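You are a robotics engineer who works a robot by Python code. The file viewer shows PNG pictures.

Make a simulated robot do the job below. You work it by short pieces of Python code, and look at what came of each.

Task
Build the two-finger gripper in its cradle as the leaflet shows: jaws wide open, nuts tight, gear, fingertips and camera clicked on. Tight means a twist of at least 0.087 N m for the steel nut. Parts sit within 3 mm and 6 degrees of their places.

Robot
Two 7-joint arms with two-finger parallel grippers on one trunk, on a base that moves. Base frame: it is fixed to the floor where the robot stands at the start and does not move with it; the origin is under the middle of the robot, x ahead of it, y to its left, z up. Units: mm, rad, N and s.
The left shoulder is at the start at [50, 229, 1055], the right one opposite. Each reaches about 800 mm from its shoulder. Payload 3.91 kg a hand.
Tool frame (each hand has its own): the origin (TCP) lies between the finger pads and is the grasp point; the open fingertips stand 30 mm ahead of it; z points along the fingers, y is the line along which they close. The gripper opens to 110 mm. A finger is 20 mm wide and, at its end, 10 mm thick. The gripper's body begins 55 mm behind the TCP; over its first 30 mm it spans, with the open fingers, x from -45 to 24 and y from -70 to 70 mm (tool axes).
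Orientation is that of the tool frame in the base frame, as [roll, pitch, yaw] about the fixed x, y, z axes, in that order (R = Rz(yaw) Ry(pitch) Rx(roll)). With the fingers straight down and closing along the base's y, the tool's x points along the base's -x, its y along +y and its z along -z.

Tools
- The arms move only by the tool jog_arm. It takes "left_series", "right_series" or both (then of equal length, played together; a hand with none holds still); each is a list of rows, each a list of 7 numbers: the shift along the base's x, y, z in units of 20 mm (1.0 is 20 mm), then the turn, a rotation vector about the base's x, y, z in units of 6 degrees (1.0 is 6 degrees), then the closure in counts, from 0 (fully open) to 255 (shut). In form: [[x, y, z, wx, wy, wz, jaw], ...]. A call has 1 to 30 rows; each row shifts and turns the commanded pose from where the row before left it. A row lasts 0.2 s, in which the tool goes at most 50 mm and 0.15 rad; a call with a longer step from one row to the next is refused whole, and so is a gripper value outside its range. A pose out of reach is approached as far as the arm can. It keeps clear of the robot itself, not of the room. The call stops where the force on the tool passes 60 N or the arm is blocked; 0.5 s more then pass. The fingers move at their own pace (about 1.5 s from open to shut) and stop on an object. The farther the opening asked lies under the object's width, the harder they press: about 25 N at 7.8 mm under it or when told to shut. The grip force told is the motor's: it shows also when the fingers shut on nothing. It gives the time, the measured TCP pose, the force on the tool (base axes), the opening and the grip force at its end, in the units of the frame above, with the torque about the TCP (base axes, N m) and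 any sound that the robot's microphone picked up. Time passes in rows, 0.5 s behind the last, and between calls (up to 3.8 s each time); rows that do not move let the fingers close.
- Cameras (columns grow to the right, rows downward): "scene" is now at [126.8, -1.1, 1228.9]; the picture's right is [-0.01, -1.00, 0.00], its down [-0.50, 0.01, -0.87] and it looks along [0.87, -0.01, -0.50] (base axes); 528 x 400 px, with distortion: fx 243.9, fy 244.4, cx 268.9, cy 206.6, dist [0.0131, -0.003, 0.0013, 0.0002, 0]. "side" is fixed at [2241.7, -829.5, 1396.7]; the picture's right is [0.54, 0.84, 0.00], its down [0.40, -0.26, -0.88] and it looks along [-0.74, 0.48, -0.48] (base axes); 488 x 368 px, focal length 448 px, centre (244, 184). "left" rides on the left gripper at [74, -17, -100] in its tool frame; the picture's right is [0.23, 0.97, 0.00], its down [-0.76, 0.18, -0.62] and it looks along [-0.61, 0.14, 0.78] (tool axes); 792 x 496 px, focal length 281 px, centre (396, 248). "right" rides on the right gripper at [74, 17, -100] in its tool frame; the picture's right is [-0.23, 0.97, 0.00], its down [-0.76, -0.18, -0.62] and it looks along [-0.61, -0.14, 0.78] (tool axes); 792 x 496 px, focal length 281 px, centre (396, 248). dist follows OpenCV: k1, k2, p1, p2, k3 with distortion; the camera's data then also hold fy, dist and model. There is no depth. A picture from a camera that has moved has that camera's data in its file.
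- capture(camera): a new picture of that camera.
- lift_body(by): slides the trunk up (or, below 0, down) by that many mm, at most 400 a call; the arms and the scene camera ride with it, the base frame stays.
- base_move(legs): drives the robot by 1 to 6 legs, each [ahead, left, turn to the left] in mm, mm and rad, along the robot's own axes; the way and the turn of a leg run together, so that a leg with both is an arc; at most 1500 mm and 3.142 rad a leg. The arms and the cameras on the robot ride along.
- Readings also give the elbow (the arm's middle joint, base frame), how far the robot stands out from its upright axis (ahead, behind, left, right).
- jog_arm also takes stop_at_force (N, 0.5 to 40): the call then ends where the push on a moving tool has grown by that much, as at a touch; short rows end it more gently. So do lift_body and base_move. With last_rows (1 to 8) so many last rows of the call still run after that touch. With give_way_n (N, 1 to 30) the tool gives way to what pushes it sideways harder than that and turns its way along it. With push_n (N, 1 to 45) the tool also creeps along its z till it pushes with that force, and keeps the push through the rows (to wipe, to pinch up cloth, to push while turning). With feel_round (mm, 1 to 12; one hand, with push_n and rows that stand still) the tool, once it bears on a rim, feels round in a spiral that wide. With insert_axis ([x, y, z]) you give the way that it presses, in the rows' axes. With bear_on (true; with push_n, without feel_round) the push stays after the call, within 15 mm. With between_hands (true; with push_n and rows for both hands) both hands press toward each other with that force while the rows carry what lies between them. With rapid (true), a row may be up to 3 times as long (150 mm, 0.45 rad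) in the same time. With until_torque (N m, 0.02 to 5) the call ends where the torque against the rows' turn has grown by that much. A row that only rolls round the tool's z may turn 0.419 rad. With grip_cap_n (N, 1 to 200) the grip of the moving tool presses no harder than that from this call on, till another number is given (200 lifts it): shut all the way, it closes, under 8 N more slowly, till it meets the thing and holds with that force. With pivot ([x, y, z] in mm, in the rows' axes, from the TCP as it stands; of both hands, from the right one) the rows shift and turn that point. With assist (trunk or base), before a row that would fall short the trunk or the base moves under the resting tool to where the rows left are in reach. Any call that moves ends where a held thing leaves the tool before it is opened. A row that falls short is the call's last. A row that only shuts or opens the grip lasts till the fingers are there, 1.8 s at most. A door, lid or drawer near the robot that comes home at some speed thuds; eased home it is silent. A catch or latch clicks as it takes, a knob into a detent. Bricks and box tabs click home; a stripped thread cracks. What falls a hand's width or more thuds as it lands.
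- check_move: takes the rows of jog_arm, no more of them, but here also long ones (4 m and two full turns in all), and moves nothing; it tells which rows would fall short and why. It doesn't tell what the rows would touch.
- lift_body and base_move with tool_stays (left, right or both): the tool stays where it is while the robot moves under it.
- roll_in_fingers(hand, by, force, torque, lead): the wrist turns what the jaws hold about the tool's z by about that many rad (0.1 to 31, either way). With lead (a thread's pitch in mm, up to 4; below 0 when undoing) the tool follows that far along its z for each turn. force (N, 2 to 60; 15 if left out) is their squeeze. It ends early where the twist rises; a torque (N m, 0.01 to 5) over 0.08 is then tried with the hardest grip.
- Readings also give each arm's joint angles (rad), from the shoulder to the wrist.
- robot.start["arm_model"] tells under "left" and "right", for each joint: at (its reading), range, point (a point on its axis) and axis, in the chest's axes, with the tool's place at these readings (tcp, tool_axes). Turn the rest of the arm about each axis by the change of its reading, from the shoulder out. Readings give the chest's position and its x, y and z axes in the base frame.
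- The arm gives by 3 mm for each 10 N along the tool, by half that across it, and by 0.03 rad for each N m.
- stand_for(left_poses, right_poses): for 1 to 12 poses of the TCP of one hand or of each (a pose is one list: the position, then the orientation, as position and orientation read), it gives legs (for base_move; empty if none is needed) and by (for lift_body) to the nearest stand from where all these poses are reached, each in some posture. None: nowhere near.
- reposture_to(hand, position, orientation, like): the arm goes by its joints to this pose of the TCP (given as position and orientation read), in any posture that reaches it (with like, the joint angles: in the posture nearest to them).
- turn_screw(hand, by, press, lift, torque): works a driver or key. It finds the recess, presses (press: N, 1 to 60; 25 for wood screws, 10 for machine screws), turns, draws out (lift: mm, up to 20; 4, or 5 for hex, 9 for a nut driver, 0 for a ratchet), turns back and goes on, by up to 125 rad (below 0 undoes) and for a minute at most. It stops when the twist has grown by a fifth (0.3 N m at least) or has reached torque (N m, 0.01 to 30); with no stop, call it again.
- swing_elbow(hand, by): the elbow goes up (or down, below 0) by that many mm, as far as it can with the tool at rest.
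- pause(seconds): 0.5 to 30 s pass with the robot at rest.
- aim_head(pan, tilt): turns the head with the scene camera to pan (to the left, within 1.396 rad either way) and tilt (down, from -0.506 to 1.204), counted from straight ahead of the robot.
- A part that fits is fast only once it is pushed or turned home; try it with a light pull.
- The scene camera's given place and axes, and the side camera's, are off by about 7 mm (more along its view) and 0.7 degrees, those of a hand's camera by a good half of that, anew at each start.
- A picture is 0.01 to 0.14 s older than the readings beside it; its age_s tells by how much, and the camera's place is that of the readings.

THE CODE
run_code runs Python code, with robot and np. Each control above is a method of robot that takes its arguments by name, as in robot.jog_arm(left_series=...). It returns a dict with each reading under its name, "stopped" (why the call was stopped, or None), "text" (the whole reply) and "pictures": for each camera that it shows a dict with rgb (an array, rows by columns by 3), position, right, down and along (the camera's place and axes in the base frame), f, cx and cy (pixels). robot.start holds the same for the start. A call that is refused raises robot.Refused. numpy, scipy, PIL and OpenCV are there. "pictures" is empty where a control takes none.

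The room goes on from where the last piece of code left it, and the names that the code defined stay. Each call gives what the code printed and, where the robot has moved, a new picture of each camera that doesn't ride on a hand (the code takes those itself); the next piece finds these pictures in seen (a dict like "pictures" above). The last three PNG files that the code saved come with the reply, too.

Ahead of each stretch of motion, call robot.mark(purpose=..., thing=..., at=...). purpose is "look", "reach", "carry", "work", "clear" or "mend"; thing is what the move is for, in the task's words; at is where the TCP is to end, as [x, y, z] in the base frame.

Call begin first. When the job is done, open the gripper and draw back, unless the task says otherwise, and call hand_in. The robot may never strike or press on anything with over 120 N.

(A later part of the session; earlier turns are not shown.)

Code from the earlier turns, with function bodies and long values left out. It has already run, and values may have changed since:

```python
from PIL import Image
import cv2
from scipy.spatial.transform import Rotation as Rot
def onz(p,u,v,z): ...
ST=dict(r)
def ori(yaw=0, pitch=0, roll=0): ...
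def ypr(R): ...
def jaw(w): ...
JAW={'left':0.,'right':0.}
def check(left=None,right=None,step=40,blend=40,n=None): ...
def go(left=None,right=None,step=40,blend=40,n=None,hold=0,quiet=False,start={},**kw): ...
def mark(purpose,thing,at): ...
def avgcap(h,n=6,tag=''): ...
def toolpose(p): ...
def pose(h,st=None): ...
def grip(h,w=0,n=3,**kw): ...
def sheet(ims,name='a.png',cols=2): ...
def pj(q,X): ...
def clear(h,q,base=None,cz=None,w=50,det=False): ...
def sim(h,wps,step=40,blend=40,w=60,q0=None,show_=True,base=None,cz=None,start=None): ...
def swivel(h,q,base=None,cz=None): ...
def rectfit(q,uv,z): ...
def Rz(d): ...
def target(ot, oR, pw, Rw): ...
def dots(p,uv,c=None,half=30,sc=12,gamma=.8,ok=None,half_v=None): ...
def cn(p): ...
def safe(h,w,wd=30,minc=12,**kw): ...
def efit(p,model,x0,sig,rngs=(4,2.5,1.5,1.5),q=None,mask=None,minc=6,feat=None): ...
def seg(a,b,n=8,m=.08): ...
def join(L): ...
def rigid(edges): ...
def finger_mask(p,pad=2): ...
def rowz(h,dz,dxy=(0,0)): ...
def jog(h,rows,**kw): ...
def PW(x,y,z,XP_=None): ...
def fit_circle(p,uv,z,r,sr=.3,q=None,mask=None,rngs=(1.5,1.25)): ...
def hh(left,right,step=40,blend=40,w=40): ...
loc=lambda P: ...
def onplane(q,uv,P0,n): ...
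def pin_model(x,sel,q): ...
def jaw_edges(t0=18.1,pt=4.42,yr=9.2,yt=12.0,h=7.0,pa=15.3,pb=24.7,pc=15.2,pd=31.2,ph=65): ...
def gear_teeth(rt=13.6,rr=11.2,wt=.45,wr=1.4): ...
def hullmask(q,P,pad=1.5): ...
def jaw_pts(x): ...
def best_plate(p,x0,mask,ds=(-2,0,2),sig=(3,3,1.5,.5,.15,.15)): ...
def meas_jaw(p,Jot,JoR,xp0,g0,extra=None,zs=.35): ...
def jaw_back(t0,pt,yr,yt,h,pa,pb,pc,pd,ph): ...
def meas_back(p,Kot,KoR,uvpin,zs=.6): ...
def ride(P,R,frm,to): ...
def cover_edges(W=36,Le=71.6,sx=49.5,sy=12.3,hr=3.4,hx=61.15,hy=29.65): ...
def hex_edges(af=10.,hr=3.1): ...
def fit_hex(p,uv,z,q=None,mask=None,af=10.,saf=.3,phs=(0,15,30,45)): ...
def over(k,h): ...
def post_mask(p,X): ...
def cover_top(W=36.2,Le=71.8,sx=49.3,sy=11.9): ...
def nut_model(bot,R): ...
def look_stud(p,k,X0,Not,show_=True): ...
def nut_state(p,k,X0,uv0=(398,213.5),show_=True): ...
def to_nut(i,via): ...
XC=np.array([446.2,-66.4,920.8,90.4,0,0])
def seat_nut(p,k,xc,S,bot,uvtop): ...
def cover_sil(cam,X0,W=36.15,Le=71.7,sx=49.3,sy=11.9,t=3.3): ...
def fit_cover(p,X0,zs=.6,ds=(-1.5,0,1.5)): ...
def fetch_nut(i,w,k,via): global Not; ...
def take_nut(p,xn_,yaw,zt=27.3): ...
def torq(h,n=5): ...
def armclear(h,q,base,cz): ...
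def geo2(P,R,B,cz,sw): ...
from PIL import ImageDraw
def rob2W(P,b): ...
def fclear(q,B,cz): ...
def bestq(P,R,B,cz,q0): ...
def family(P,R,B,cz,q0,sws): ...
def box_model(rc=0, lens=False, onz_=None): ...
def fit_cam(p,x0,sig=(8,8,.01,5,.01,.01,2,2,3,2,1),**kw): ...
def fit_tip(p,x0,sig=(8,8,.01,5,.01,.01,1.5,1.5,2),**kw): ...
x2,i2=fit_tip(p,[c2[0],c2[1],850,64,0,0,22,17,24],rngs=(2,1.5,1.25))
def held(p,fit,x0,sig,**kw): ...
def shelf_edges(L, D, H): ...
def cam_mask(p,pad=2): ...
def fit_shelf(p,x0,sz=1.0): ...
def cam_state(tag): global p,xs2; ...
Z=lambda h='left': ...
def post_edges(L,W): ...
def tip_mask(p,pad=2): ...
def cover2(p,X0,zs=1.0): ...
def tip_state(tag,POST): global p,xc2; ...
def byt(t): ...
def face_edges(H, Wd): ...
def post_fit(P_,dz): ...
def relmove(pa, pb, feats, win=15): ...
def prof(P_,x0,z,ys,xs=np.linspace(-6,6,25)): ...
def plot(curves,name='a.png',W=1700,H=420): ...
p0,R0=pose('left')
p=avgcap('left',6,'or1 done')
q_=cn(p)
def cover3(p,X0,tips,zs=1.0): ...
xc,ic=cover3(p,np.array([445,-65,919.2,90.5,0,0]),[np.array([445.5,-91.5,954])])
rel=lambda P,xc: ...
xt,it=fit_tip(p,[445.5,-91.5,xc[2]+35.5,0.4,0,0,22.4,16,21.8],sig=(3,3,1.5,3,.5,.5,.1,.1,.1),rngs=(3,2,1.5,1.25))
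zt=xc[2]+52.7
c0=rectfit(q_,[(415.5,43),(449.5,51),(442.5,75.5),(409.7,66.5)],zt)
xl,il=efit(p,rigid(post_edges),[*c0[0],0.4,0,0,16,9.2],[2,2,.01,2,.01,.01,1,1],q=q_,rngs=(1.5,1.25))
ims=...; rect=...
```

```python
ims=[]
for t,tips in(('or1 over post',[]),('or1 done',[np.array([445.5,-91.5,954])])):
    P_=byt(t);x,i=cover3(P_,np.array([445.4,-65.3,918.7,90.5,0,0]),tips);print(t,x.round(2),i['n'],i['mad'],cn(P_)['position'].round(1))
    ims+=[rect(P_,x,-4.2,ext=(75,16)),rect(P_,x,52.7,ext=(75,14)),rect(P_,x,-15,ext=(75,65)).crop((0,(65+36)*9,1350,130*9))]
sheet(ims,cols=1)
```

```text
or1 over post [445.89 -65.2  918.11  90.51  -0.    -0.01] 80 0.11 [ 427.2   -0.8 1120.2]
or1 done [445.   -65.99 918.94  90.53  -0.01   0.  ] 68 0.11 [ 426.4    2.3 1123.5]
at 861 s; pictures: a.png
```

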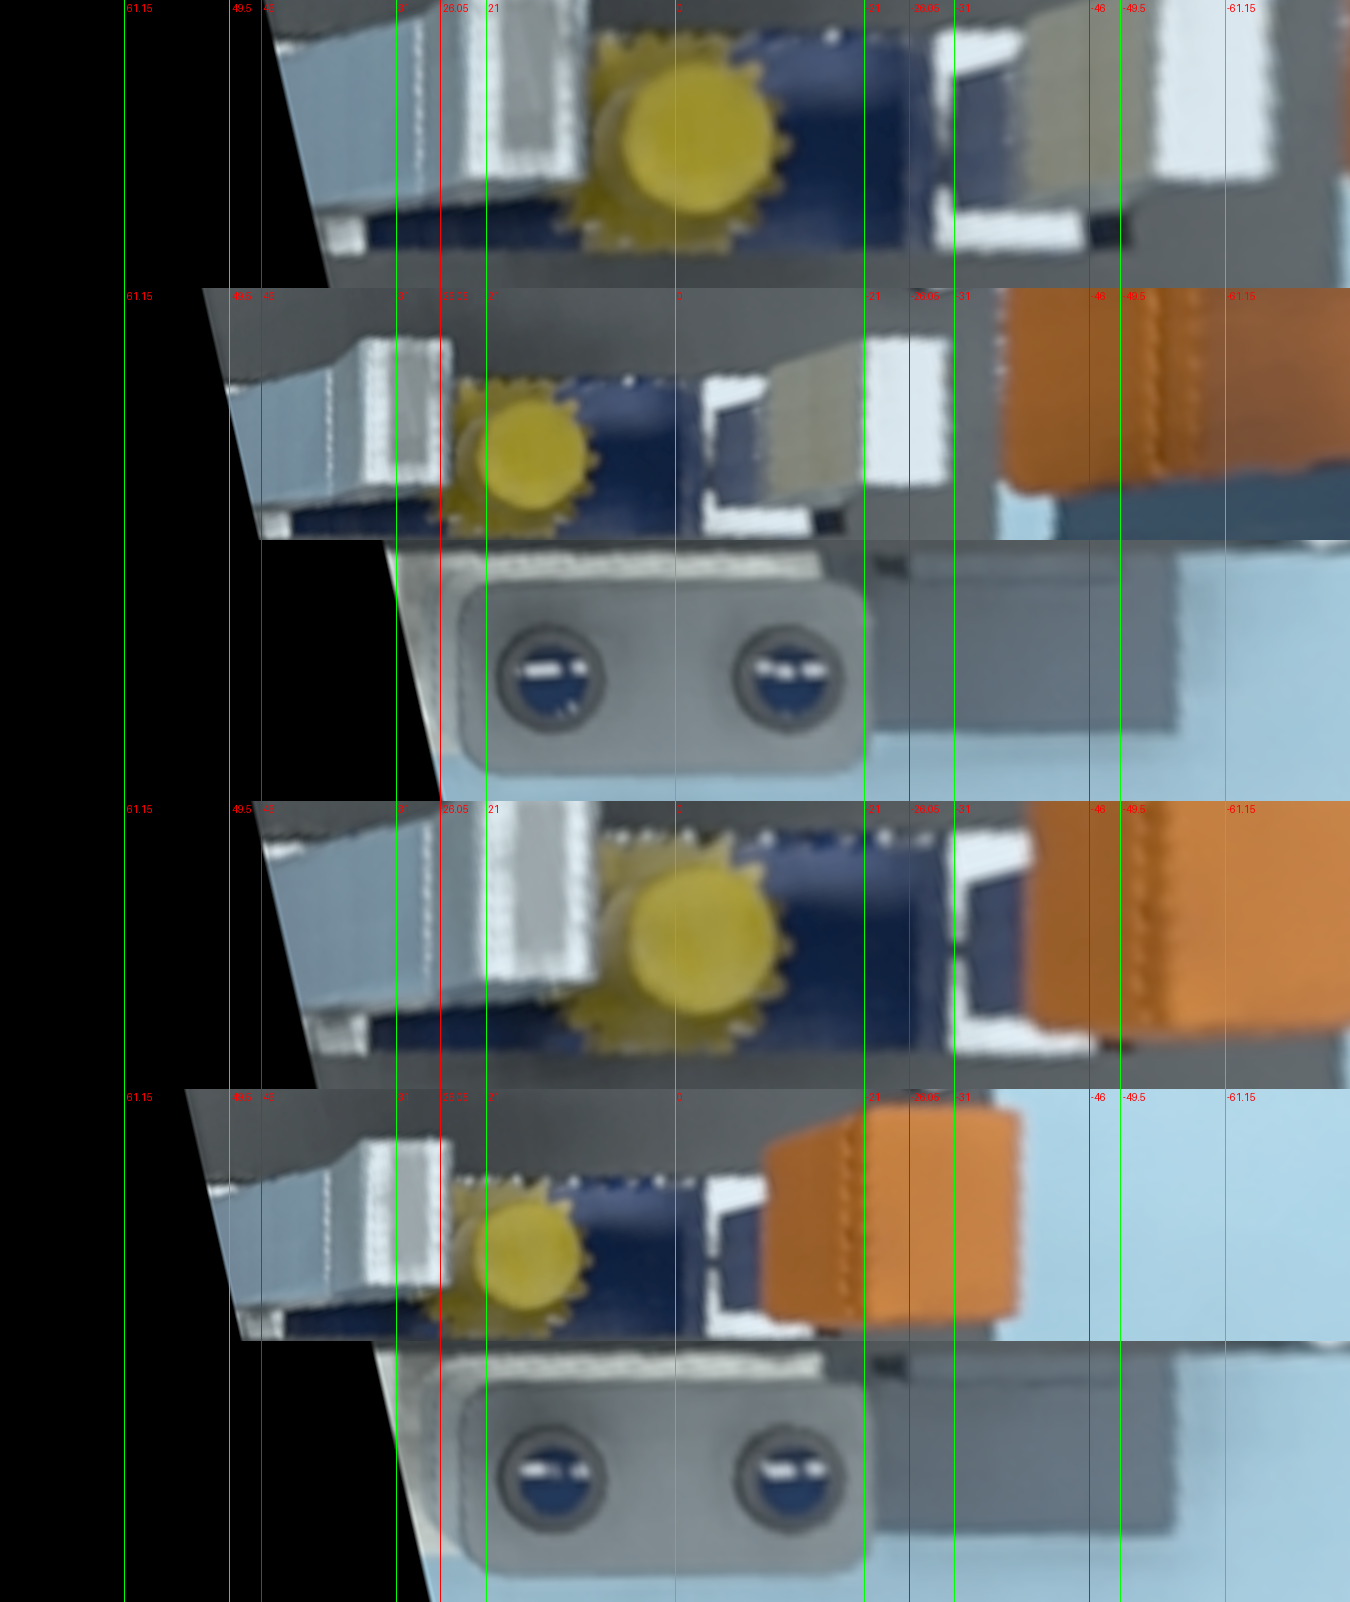

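```python
R2=ori(65.6,-6);Pg=np.array([788.9,366.4,859.5])-30*R2[:,2];Ph=Pg+[0,0,45]
w=[(np.array([480,0,1150.]),ori(-60,6),32),(np.array([660,260,1205.]),ori(25,0),30),(np.array([795,378,1180.]),R2,29),(np.array([793,374,1000.]),R2,29),(Ph,R2,29)]
q=sim('left',w+[(Pg,R2,29)],step=44,blend=70,w=32);print(swivel('left',q),fclear(q,None,None))
c=check(left=w+[(Pg,R2,29)],step=44,blend=70)
```

```text
0 [ 448.  -80. 1047.] [-0.59  2.18  0.15  2.13 -1.51  0.76 -2.36] 0.0 [160.0, 250.0, 312.0] [ 571.  154. 1420.]
1 [ 453.  -68. 1062.] [-0.48  2.16  0.1   2.17 -1.48  0.81 -2.32] 0.0 [163.0, 255.0, 309.0] [ 574.  172. 1425.]
2 [ 460.  -51. 1084.] [-0.32  2.15  0.    2.21 -1.42  0.87 -2.27] 0.0 [168.0, 262.0, 308.0] [ 575.  199. 1435.]
3 [ 469.  -28. 1114.] [-0.1   2.17 -0.13  2.26 -1.32  0.94 -2.22] 0.0 [174.0, 271.0, 314.0] [ 569.  233. 1452.]
4 [ 481.   -4. 1136.] [ 0.08  2.23 -0.26  2.29 -1.23  0.98 -2.19] 0.0 [176.0, 277.0, 325.0] [ 558.  266. 1467.]
5 [ 495.   20. 1152.] [ 0.23  2.29 -0.4   2.31 -1.15  1.   -2.16] 0.0 [172.0, 277.0, 338.0] [ 545.  297. 1478.]
6 [ 511.   45. 1160.] [ 0.35  2.36 -0.53  2.33 -1.1   1.   -2.15] 0.0 [163.0, 271.0, 343.0] [ 530.  324. 1487.]
7 [ 528.   70. 1165.] [ 0.44  2.43 -0.66  2.33 -1.06  1.   -2.14] 0.0 [152.0, 263.0, 330.0] [ 515.  348. 1493.]
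8 [ 546.   95. 1170.] [ 0.51  2.5  -0.77  2.32 -1.02  1.   -2.13] 0.0 [141.0, 256.0, 319.0] [ 498.  369. 1497.]
9 [ 563.  120. 1175.] [ 0.56  2.56 -0.87  2.3  -0.99  1.02 -2.12] 0.0 [131.0, 250.0, 309.0] [ 484.  387. 1499.]
10 [ 580.  144. 1181.] [ 0.7   2.56 -0.96  2.27 -1.03  1.12 -2.05] 0.0 [121.0, 244.0, 300.0] [ 482.  416. 1479.]
11 [ 597.  169. 1186.] [ 0.83  2.56 -1.04  2.22 -1.07  1.24 -1.97] 0.0 [111.0, 240.0, 292.0] [ 481.  442. 1456.]
12 [ 614.  194. 1191.] [ 0.97  2.56 -1.1   2.17 -1.12  1.36 -1.9 ] 0.0 [100.0, 237.0, 276.0] [ 479.  463. 1429.]
13 [ 632.  219. 1196.] [ 1.09  2.56 -1.15  2.11 -1.17  1.47 -1.83] 0.0 [85.0, 235.0, 247.0] [ 478.  480. 1403.]
14 [ 650.  244. 1200.] [ 1.19  2.56 -1.18  2.03 -1.21  1.57 -1.77] 0.0 [70.0, 233.0, 219.0] [ 478.  491. 1380.]
15 [ 672.  268. 1201.] [ 1.25  2.56 -1.22  1.93 -1.25  1.63 -1.73] 0.0 [55.0, 229.0, 188.0] [ 477.  497. 1367.]
16 [ 696.  292. 1198.] [ 1.25  2.56 -1.26  1.82 -1.25  1.62 -1.71] 0.0 [44.0, 223.0, 156.0] [ 478.  497. 1365.]
17 [ 723.  315. 1193.] [ 1.25  2.54 -1.3   1.68 -1.25  1.62 -1.7 ] 0.0 [41.0, 219.0, 124.0] [ 483.  495. 1362.]
18 [ 750.  339. 1188.] [ 1.26  2.5  -1.34  1.53 -1.25  1.62 -1.68] 0.0 [50.0, 219.0, 93.0] [ 491.  490. 1359.]
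19 [ 773.  359. 1178.] [ 1.27  2.46 -1.39  1.39 -1.25  1.61 -1.67] 0.0 [65.0, 218.0, 69.0] [ 501.  484. 1353.]
20 [ 788.  371. 1156.] [ 1.3   2.43 -1.45  1.3  -1.26  1.58 -1.66] 0.0 [74.0, 206.0, 54.0] [ 509.  480. 1342.]
21 [ 794.  376. 1123.] [ 1.36  2.41 -1.54  1.28 -1.28  1.52 -1.65] 0.0 [80.0, 181.0, 48.0] [ 514.  479. 1327.]
22 [ 794.  376. 1081.] [ 1.43  2.4  -1.66  1.28 -1.31  1.43 -1.65] 0.0 [75.0, 147.0, 48.0] [ 517.  480. 1310.]
23 [ 793.  375. 1038.] [ 1.5   2.38 -1.77  1.27 -1.34  1.35 -1.66] 0.0 [53.0, 115.0, 48.0] [ 520.  478. 1292.]
24 [793. 373. 996.] [ 1.58  2.36 -1.9   1.24 -1.36  1.28 -1.67] 0.0 [43.0, 88.0, 49.0] [ 525.  474. 1272.]
25 [791. 371. 953.] [ 1.68  2.33 -2.02  1.19 -1.39  1.2  -1.68] 0.0 [48.0, 67.0, 51.0] [ 530.  467. 1251.]
26 [790. 369. 921.] [ 1.76  2.31 -2.12  1.14 -1.4   1.16 -1.7 ] 0.0 [63.0, 56.0, 52.0] [ 534.  460. 1234.]
27 [790. 369. 900.] [ 1.83  2.3  -2.19  1.09 -1.41  1.13 -1.72] 0.0 [70.0, 53.0, 52.0] [ 536.  454. 1221.]
28 [790. 369. 889.] [ 1.86  2.29 -2.23  1.06 -1.41  1.11 -1.74] 0.0 [69.0, 53.0, 52.0] [ 538.  450. 1214.]
73.33644818088672 (np.float64(97.1), 69)
29 rows: every row is in reach
at 861 s; pictures: scene, side
```

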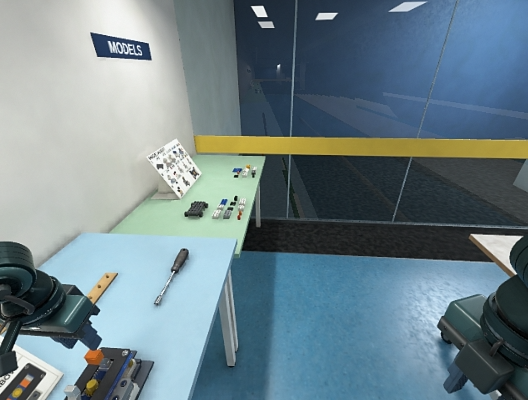

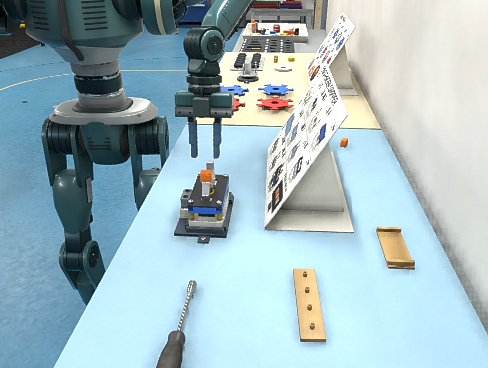

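```python
mark('reach','fingertip',Pg)
r=go(left=w,step=44,blend=70)
qn=ST['left_joint angles'];print(swivel('left',qn),fclear(qn,None,None),clear('left',qn,None,None,30,True))
p=avgcap('left',6,'or2 hover')
x2b,i2=fit_tip(p,np.r_[x2[:6],22.4,16,21.8],sig=(8,8,1,5,.01,.01,.3,.3,.3),rngs=(6,4,3,2,1.5,1.25),mask=finger_mask(p,2));print(x2b.round(2),i2['n'],i2['N'],i2['mad'])
sheet([dots(p,i2['uv'],half=45,sc=12,ok=i2['ok'])])
```

```text
left pos [792.4 367.3 934. ] ypr [65.41 -6.02 -0.09] F [-0.4 -0.2  0.2] T [ 0.04  0.   -0.02] w 29.6 gf 0.2 elb [ 536.  460. 1248.] q [1.696, 2.299, -2.1, 1.161, -1.354, 1.148, -1.696]
t 867.2 stopped None base [ 77.66 280.76  -1.49] chest z 1281.0 {"left joints allow a turn about the tool's z of": [1.222, -5.585]}
71.11308436214965 (np.float64(100.2), 48) {'hand': np.float64(57.0), 'arm': np.float64(58.0), 'wall': np.float64(50.0)}
[788.37 367.34 849.99  64.34  -0.    -0.    22.23  16.27  21.75] 63 63 0.15
at 867 s; pictures: scene, side, a.png
```

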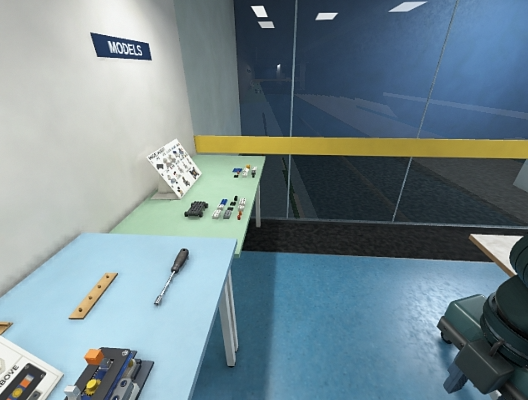

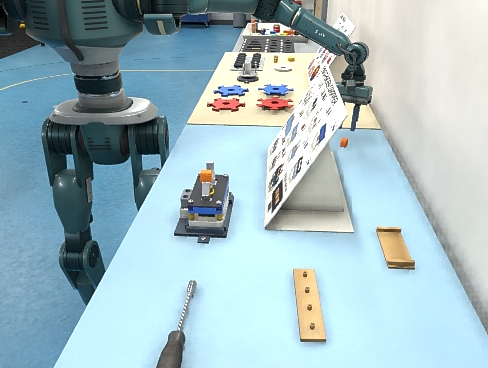

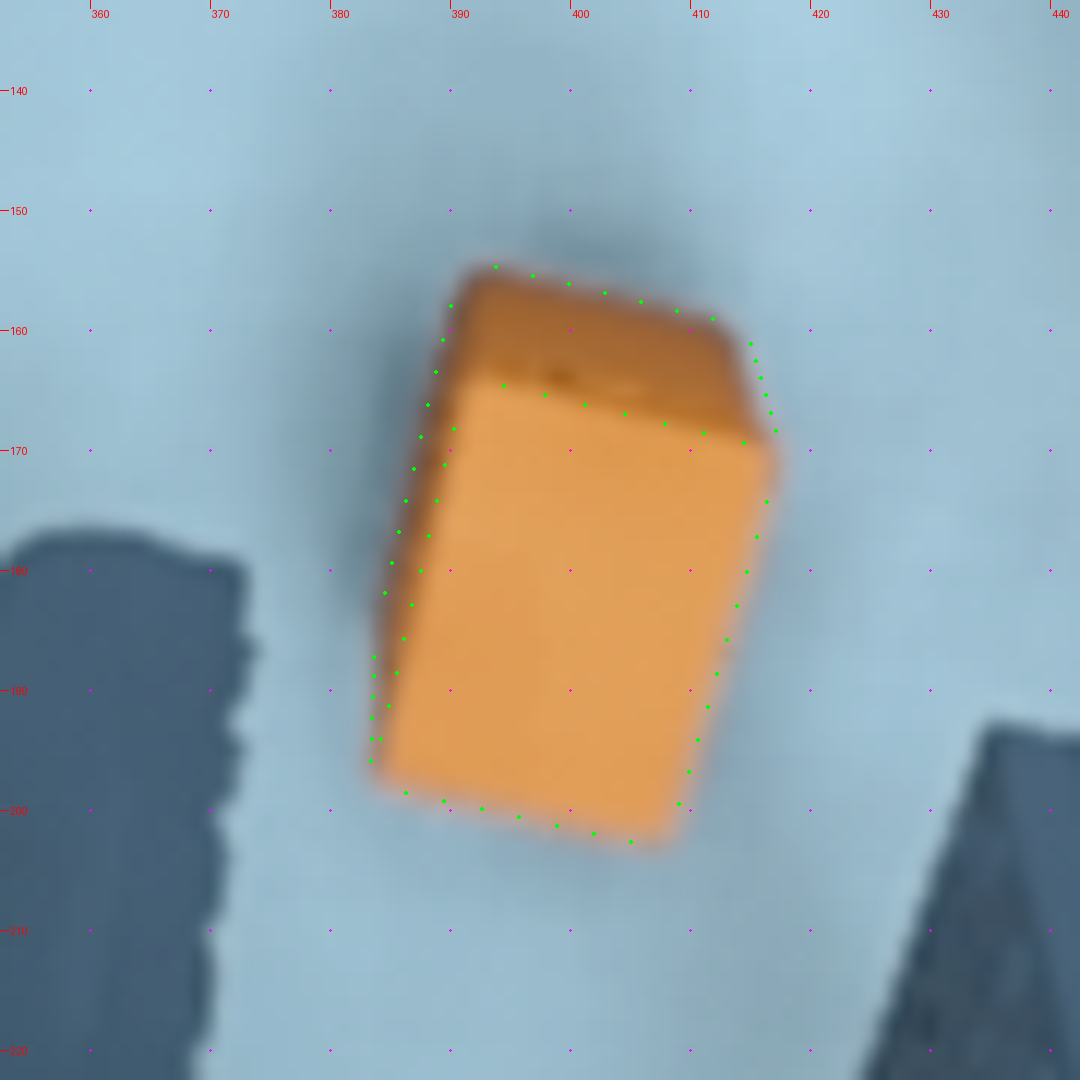

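```python
R2=ori(64.7,-6);Pg=np.array([x2b[0],x2b[1],859.5])-30*R2[:,2]
r=go(left=[(Pg,R2,27)],step=16)
p=avgcap('left',6,'or2 low')
x2c,i2=fit_tip(p,x2b,sig=(8,8,1.0,5,.01,.01,.3,.3,.3),mask=finger_mask(p,2));tp,tR=toolpose(p);ot_=tR.T@(x2c[:3]-tp);print(x2c.round(2),i2['n'],i2['N'],i2['mad'],'bottom in tool',ot_.round(2),'tip point',(tp+30*tR[:,2]).round(2))
if abs(ot_[1])<2.5 and abs(ot_[0]+1)<3:
    r=grip('left',0,n=3)
    p=avgcap('left',6,'or2 held')
    x1d,i2,ot,oR=held(p,fit_tip,x2c,(3,3,.3,3,.01,.01,.1,.1,.1))
sheet([dots(p,i2['uv'],half=45,sc=14,ok=i2['ok'])])
```

```text
left pos [790.6 369.7 891.3] ypr [64.72 -6.13 -0.09] F [ 0.5  0.1 -0.9] T [ 0.01 -0.   -0.02] w 28.0 gf 0.1 elb [ 538.  452. 1217.] q [1.843, 2.281, -2.239, 1.058, -1.382, 1.1, -1.758]
t 868.5 stopped None base [ 77.66 280.76  -1.49] chest z 1281.1 {"left joints allow a turn about the tool's z of": [1.222, -5.411]}
[788.49 368.97 850.21  64.62  -0.    -0.    22.41  16.33  21.66] 63 63 0.19 bottom in tool [-0.5  -0.4  41.06] tip point [788.4  369.76 861.26]
left pos [790.6 369.8 891.2] ypr [64.72 -6.13 -0.09] F [ 0.4  0.4 -0.1] T [ 0.03 -0.02 -0.01] w 15.9 gf 24.6 elb [ 538.  452. 1217.] q [1.843, 2.281, -2.239, 1.059, -1.382, 1.1, -1.756]
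t 869.6 stopped None base [ 77.66 280.76  -1.49] chest z 1281.1 {'left_mean force': [-0.03, -0.11, 0.11], 'right_mean force': [0.1, 0.1, -0.18], "left joints allow a turn about the tool's z of": [1.222, -5.411]}
fit [788.74 368.9  850.16  65.03  -0.    -0.    22.44  16.3   21.62] 27 63 0.24 in tool [-0.51 -0.68 41.02]
at 870 s; pictures: scene, side, a.png
```

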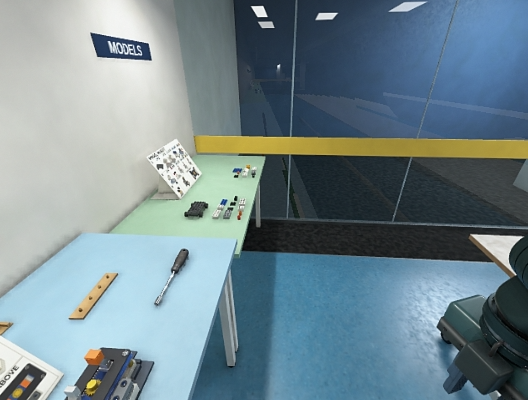

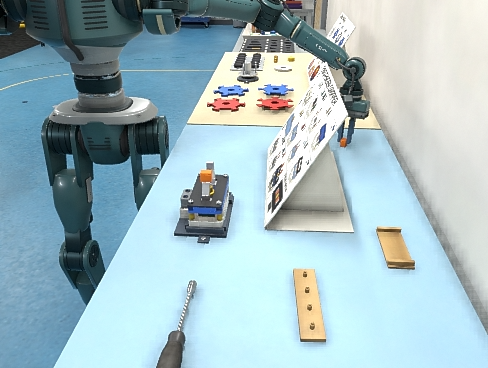

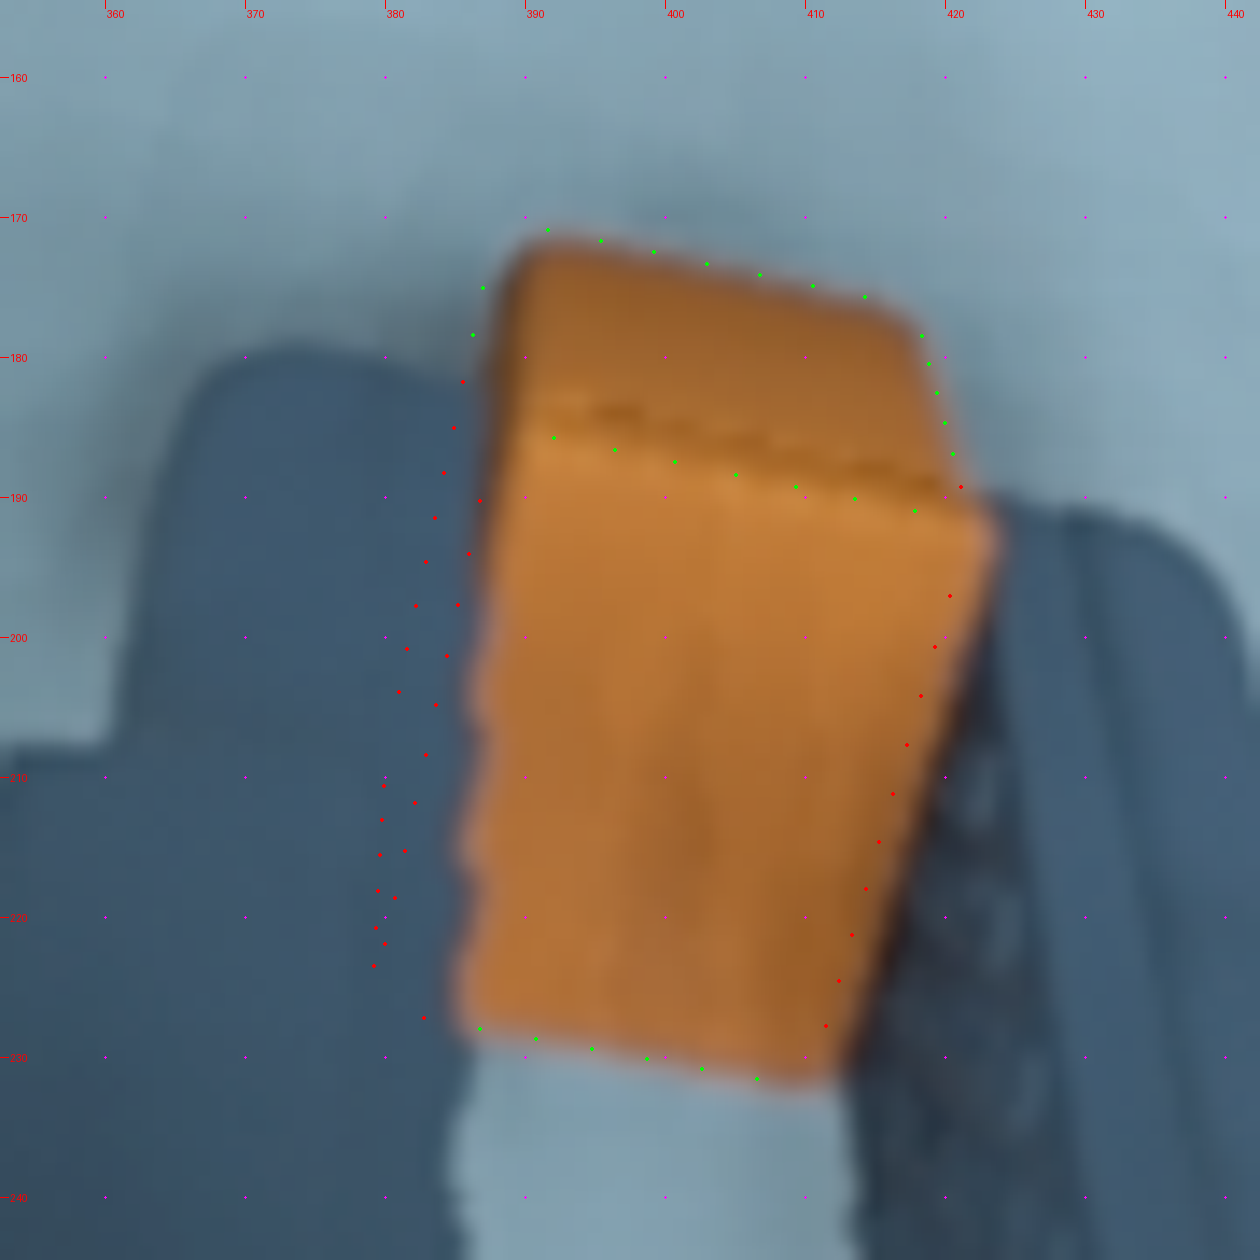

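```python
def tip_model2(x,sel,q):
    L,W,H=x[6:9];R=Rot.from_euler('ZYX',[x[3],x[4],x[5]],degrees=True).as_matrix()
    A,B=join([seg((-L/2,-W/2,0),(-L/2,W/2,0),8,.22),seg((-L/2,-W/2,H),(-L/2,W/2,H),8,.2),seg((L/2,-W/2,H),(L/2,W/2,H),8,.25),seg((-L/2,W/2,H),(L/2,W/2,H),12,.1)])
    return A@R.T+x[:3],B@R.T+x[:3],0
xq,iq=efit(p,tip_model2,x1d,(2,2,.2,2,.01,.01,.05,.01,.2),q=cn(p),rngs=(3,2,1.5,1.25));tp,tR=toolpose(p)
ot=tR.T@(xq[:3]-tp);oR=tR.T@Rot.from_euler('ZYX',xq[3:6],degrees=True).as_matrix();x1d=xq;print(xq.round(2),iq['n'],iq['mad'],ot.round(2))
p0,R0=pose('left')
Pt,Rt=target(ot,oR,np.array([445.5,-37.7,999.]),Rz(0.2));print(Pt,ypr(Rt))
w=[(p0+[3,6,110],R0),(np.array([795,378,1190.]),R0),(np.array([660,250,1212.]),ori(42,-6)),(np.array([470,-10,1140.]),ori(5,-6)),(Pt,Rt)]
q=sim('left',w,step=45,blend=70,w=17,show_=False);print(q.round(2),swivel('left',q))
c=check(left=w+[(Pt+[0,0,-45],Rt)],step=45,blend=70)
if 'every row' in c['text'] and safe('left',w,wd=17,minc=30,step=45,blend=70):
    mark('carry','fingertip',Pt+[0,0,-44])
    r=go(left=w,step=45,blend=70);print(swivel('left',ST['left_joint angles']))
    p=avgcap('left',6,'or2 over post');Image.fromarray(p['rgb']).resize((1584,992),Image.LANCZOS).save('a.png')
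    sheet([dots(p,np.zeros((0,2)),c=(402,185),half=60,sc=13,gamma=.9)],name='b.png')
```

```text
[787.88 369.29 850.19  64.75  -0.    -0.    22.45  16.3   21.55] 36 0.12 [-0.49  0.26 40.99]
[ 449.34  -37.86 1039.81] [ 0.12 -6.07 -0.13]
[ 0.89  1.44 -1.03  2.12 -1.63  1.44 -0.99] 90.27420059162294
25 rows: every row is in reach
24 rows: every row is in reach
min clearance 42 at 3 q [ 0.89  1.44 -1.03  2.12 -1.63  1.44 -0.99]
left pos [ 450.1  -39.3 1040.1] ypr [ 0.09 -5.96 -0.15] F [ 0.2 -0.1 -0.4] T [ 0.01 -0.02  0.  ] w 15.9 gf 25.2 elb [ 617.  222. 1248.] q [0.794, 1.421, -0.927, 2.112, -1.641, 1.456, -0.997]
t 874.9 stopped None base [ 77.66 280.76  -1.49] chest z 1281.5 {"left joints allow a turn about the tool's z of": [1.92, -3.84]}
91.42598270543213
at 875 s; pictures: scene, side, a.png, b.png
```

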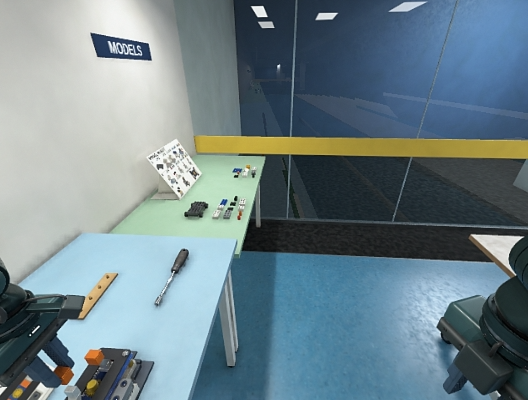

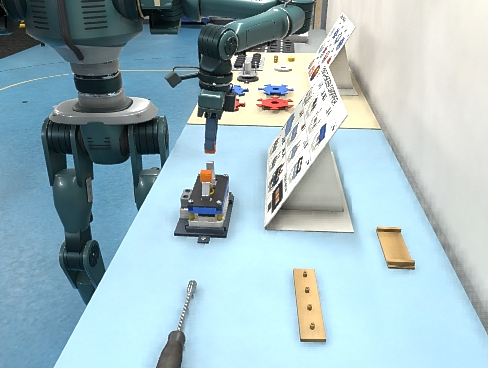

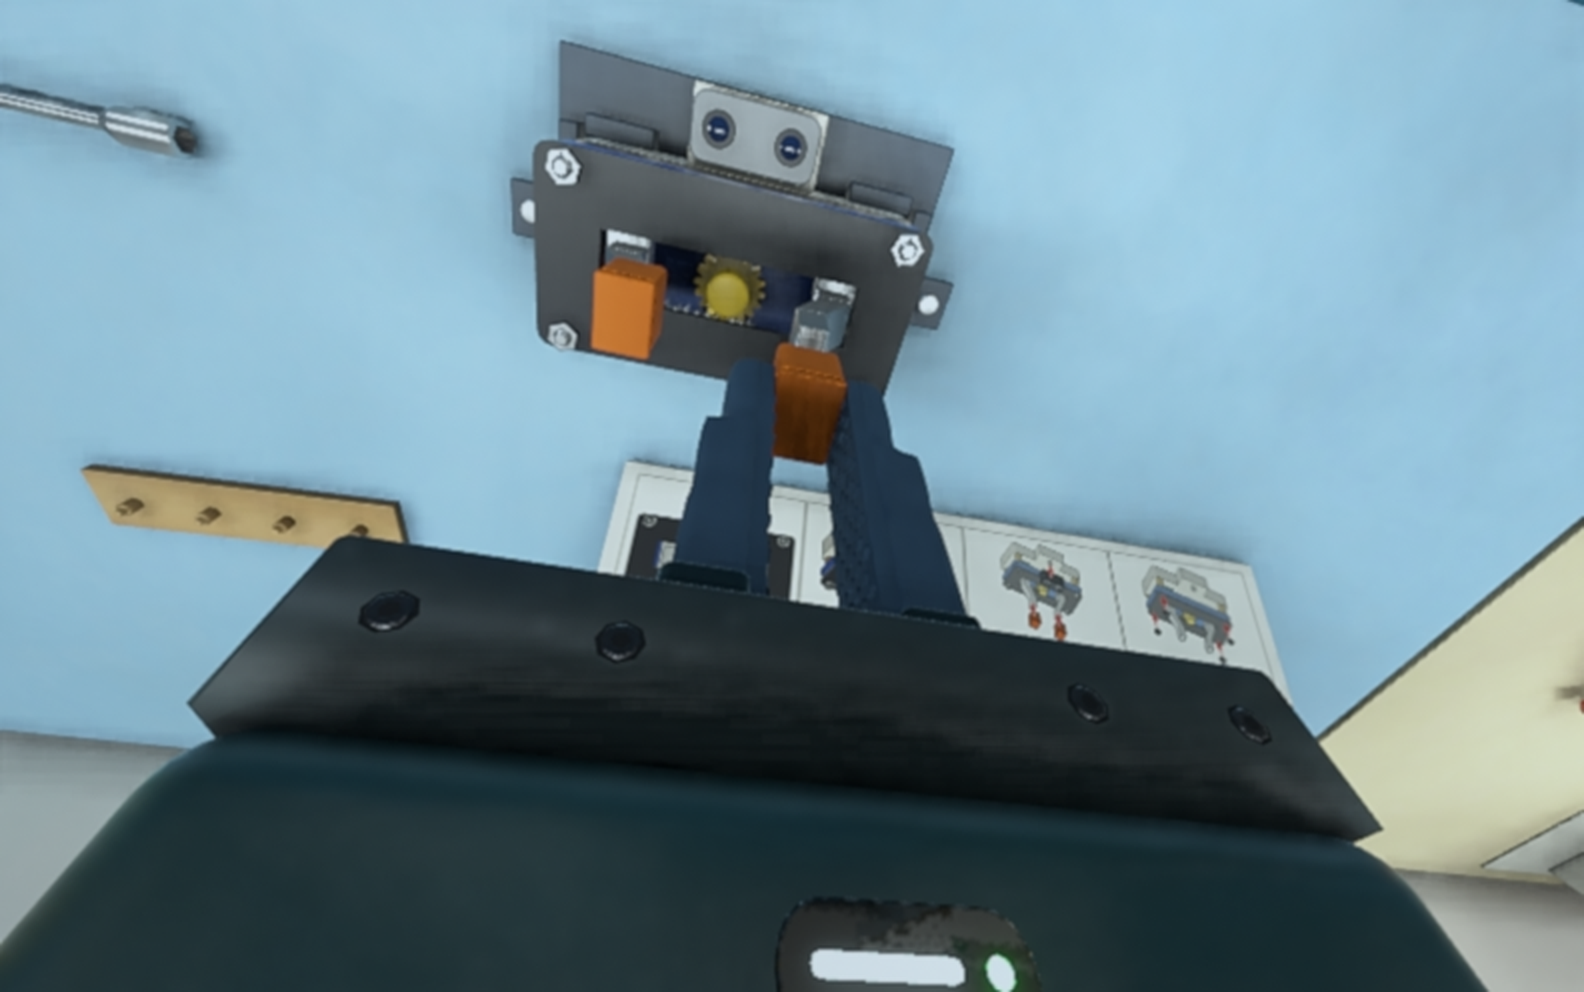

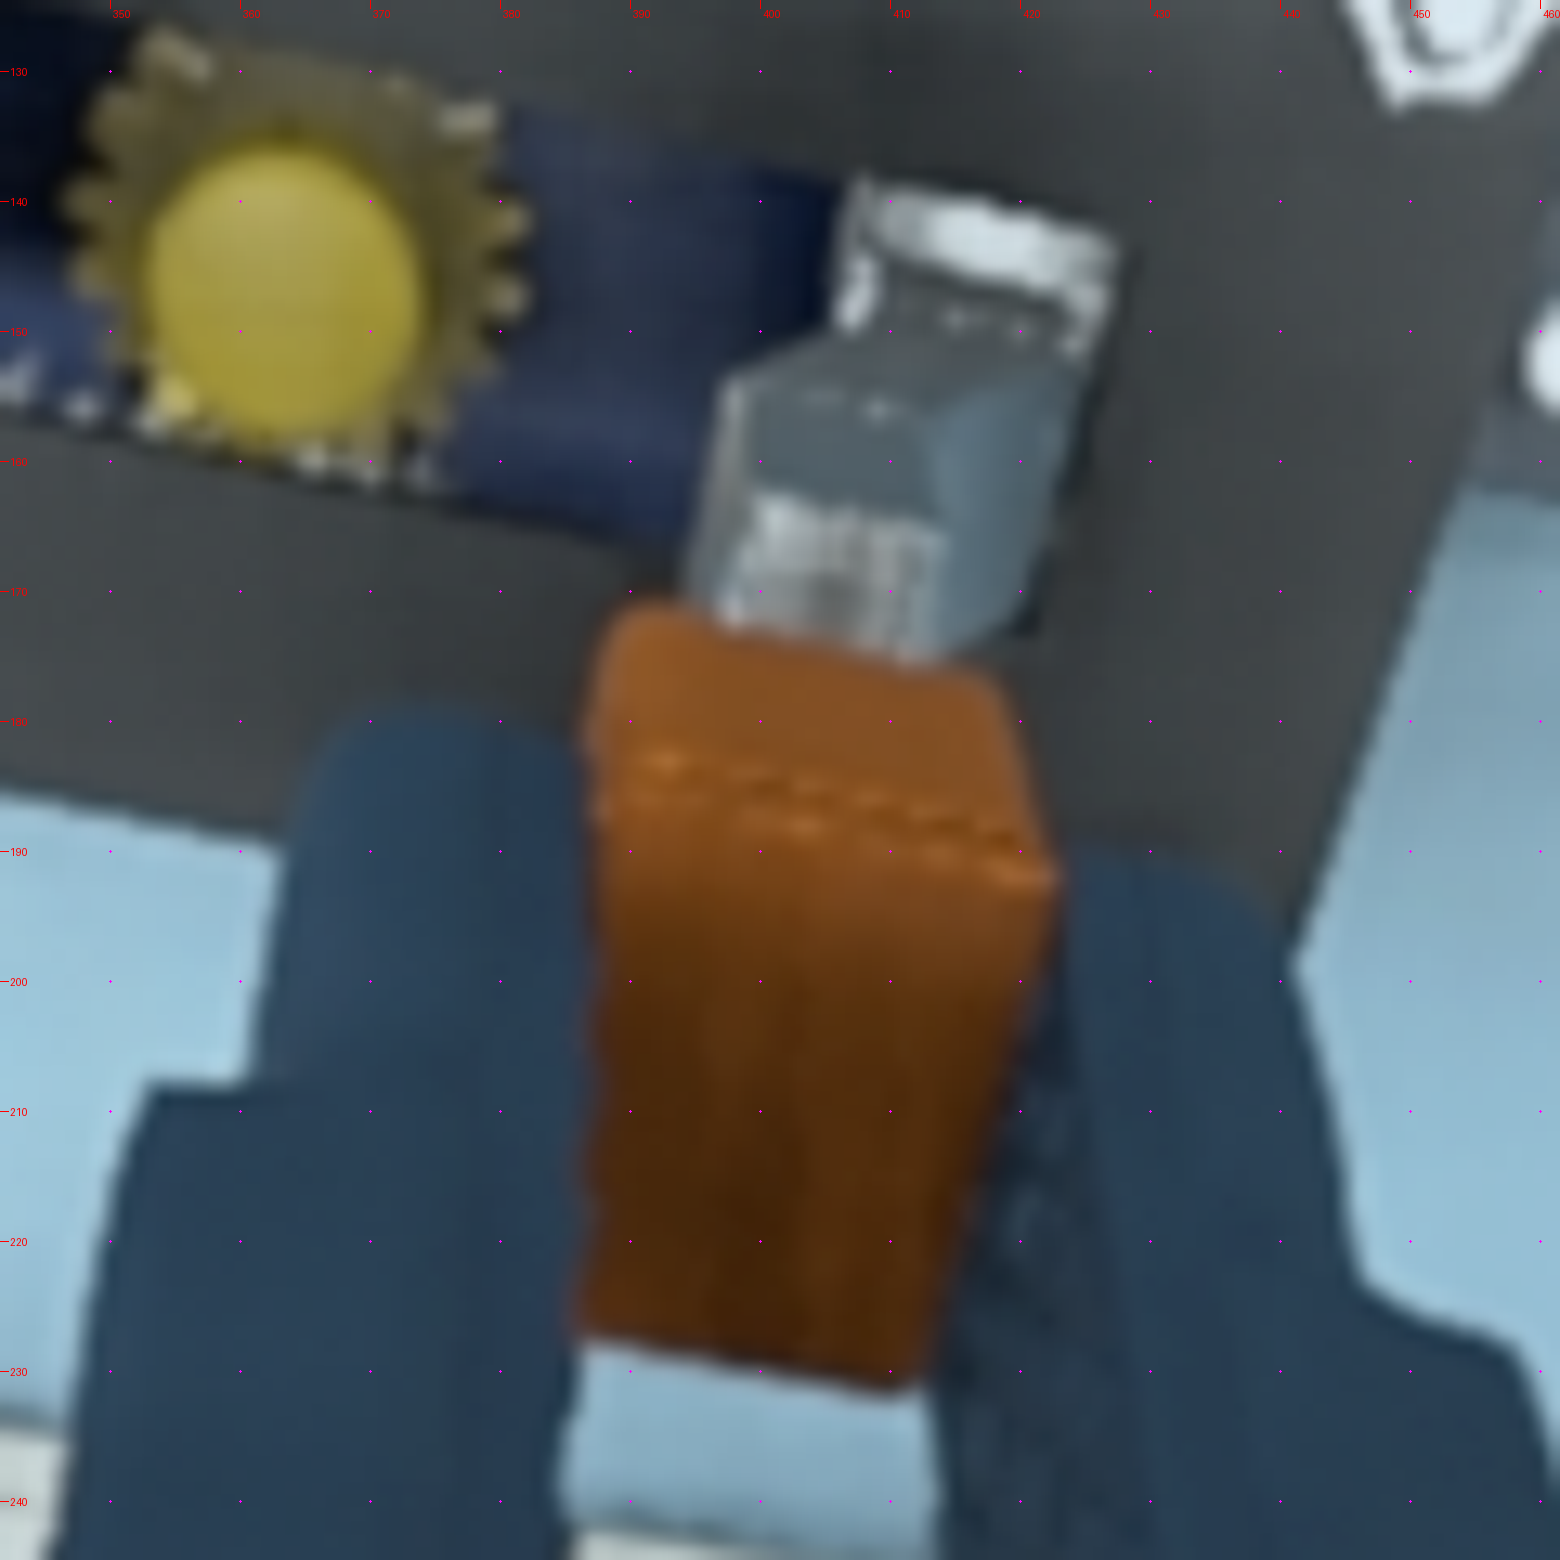

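```python
q_=cn(p);tp,tR=toolpose(p)
def cover4(p,X0,tips,zs=1.2):
    q=cn(p);tp,tR=toolpose(p);Ph_=np.array([(a*11.3,b*8.2,h) for a in(-1,1) for b in(-1,1) for h in(0,21.8)])@(tR@oR).T+tp+tR@ot
    ms=[finger_mask(p,2.5),post_mask(p,X0),hullmask(q,Ph_,2)]+[hullmask(q,np.array([(a*12,b*10,h) for a in(-1,1) for b in(-1,1) for h in(0,24)])+t,2) for t in tips]
    out=[];E=cover_sil(q['position'],X0)
    for dx in(-1.5,0,1.5):
        for dy in(-1.5,0,1.5):
            x,i=efit(p,rigid(lambda:E),X0+[dx,dy,0,0,0,0],[2,2,zs,.4,.1,.1],q=q,rngs=(2,1.5,1.25),mask=lambda U:np.all([m(U) for m in ms],0),minc=4);out.append((i['n']-60*i['mad'],x,i))
    out.sort(key=lambda o:-o[0]);return out[0][1],out[0][2]
TIPR=[np.array([446,-93.5,956.])]
xc,ic=cover4(p,XC,TIPR);print('cover',xc.round(2),ic['n'],ic['mad'])
zt=xc[2]+52.7
a,b=onz(q_,399.6,162.2,zt),onz(q_,414.6,165.4,zt);print('post near edge',a.round(2),b.round(2),np.linalg.norm(a-b).round(2))
def ptop(L,W): return join([seg((-L/2,-W/2,0),(-L/2,W/2,0),8,.15),seg((-L/2,-W/2,0),(-L/2+5.5,-W/2,0),6,.15),seg((-L/2,W/2,0),(-L/2+5.5,W/2,0),6,.15)])
c0=(a+b)/2+[8,0,0];xl,il=efit(p,rigid(ptop),[*c0,0,0,0,16,9.3],[1,1,.01,.5,.01,.01,.01,.7],q=q_,rngs=(1.5,1.25),minc=4);print('post',xl.round(2),il['n'],il['mad'],'rel',rel(xl,xc))
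x0=np.r_[tp+tR@ot,Rot.from_matrix(tR@oR).as_euler('ZYX',degrees=True),x1d[6:]]
xq,iq=efit(p,tip_model2,x0,(2,2,.2,2,.3,.3,.05,.01,.1),q=q_,rngs=(2,1.5,1.25));print('tip',xq.round(2),iq['n'],iq['mad'],(tR.T@(xq[:3]-tp)).round(2),'post - tip',(xl[:3]-xq[:3]).round(2))
xt,it=fit_tip(p,[446,-93.5,xc[2]+35.5,0.4,0,0,22.4,16,21.6],sig=(3,3,1,3,.5,.5,.1,.1,.1),rngs=(4,3,2,1.5,1.25));print('right tip',xt.round(2),it['n'],it['mad'],rel(xt,xc))
sheet([dots(p,np.vstack([ic['uv'],il['uv'],iq['uv'],it['uv']]),c=(366,150),half=110,sc=8,half_v=85)])
sheet([rect(p,xc,-4.2,ext=(75,40)),rect(p,xc,52.7,ext=(75,14))],cols=1,name='b.png')
```

```text
cover [444.7  -64.39 920.29  90.61   0.     0.01] 80 0.22
post near edge [436.61 -39.93 972.99] [436.48 -30.52 972.99] 9.41
post [444.56 -35.08 972.99   0.04   0.    -0.    16.     9.64] 20 0.24 rel [ 0.17 29.31 52.7 ]
tip [446.43 -38.25 997.47   0.67  -0.28  -0.11  22.43  16.3   21.51] 33 0.12 [-0.64  0.14 41.05] post - tip [ -1.88   3.18 -24.47]
right tip [444.37 -91.26 956.61  -0.25  -0.11   0.29  22.37  16.12  21.62] 63 0.24 [ -0.62 -26.87  36.31]
at 875 s; pictures: a.png, b.png
```

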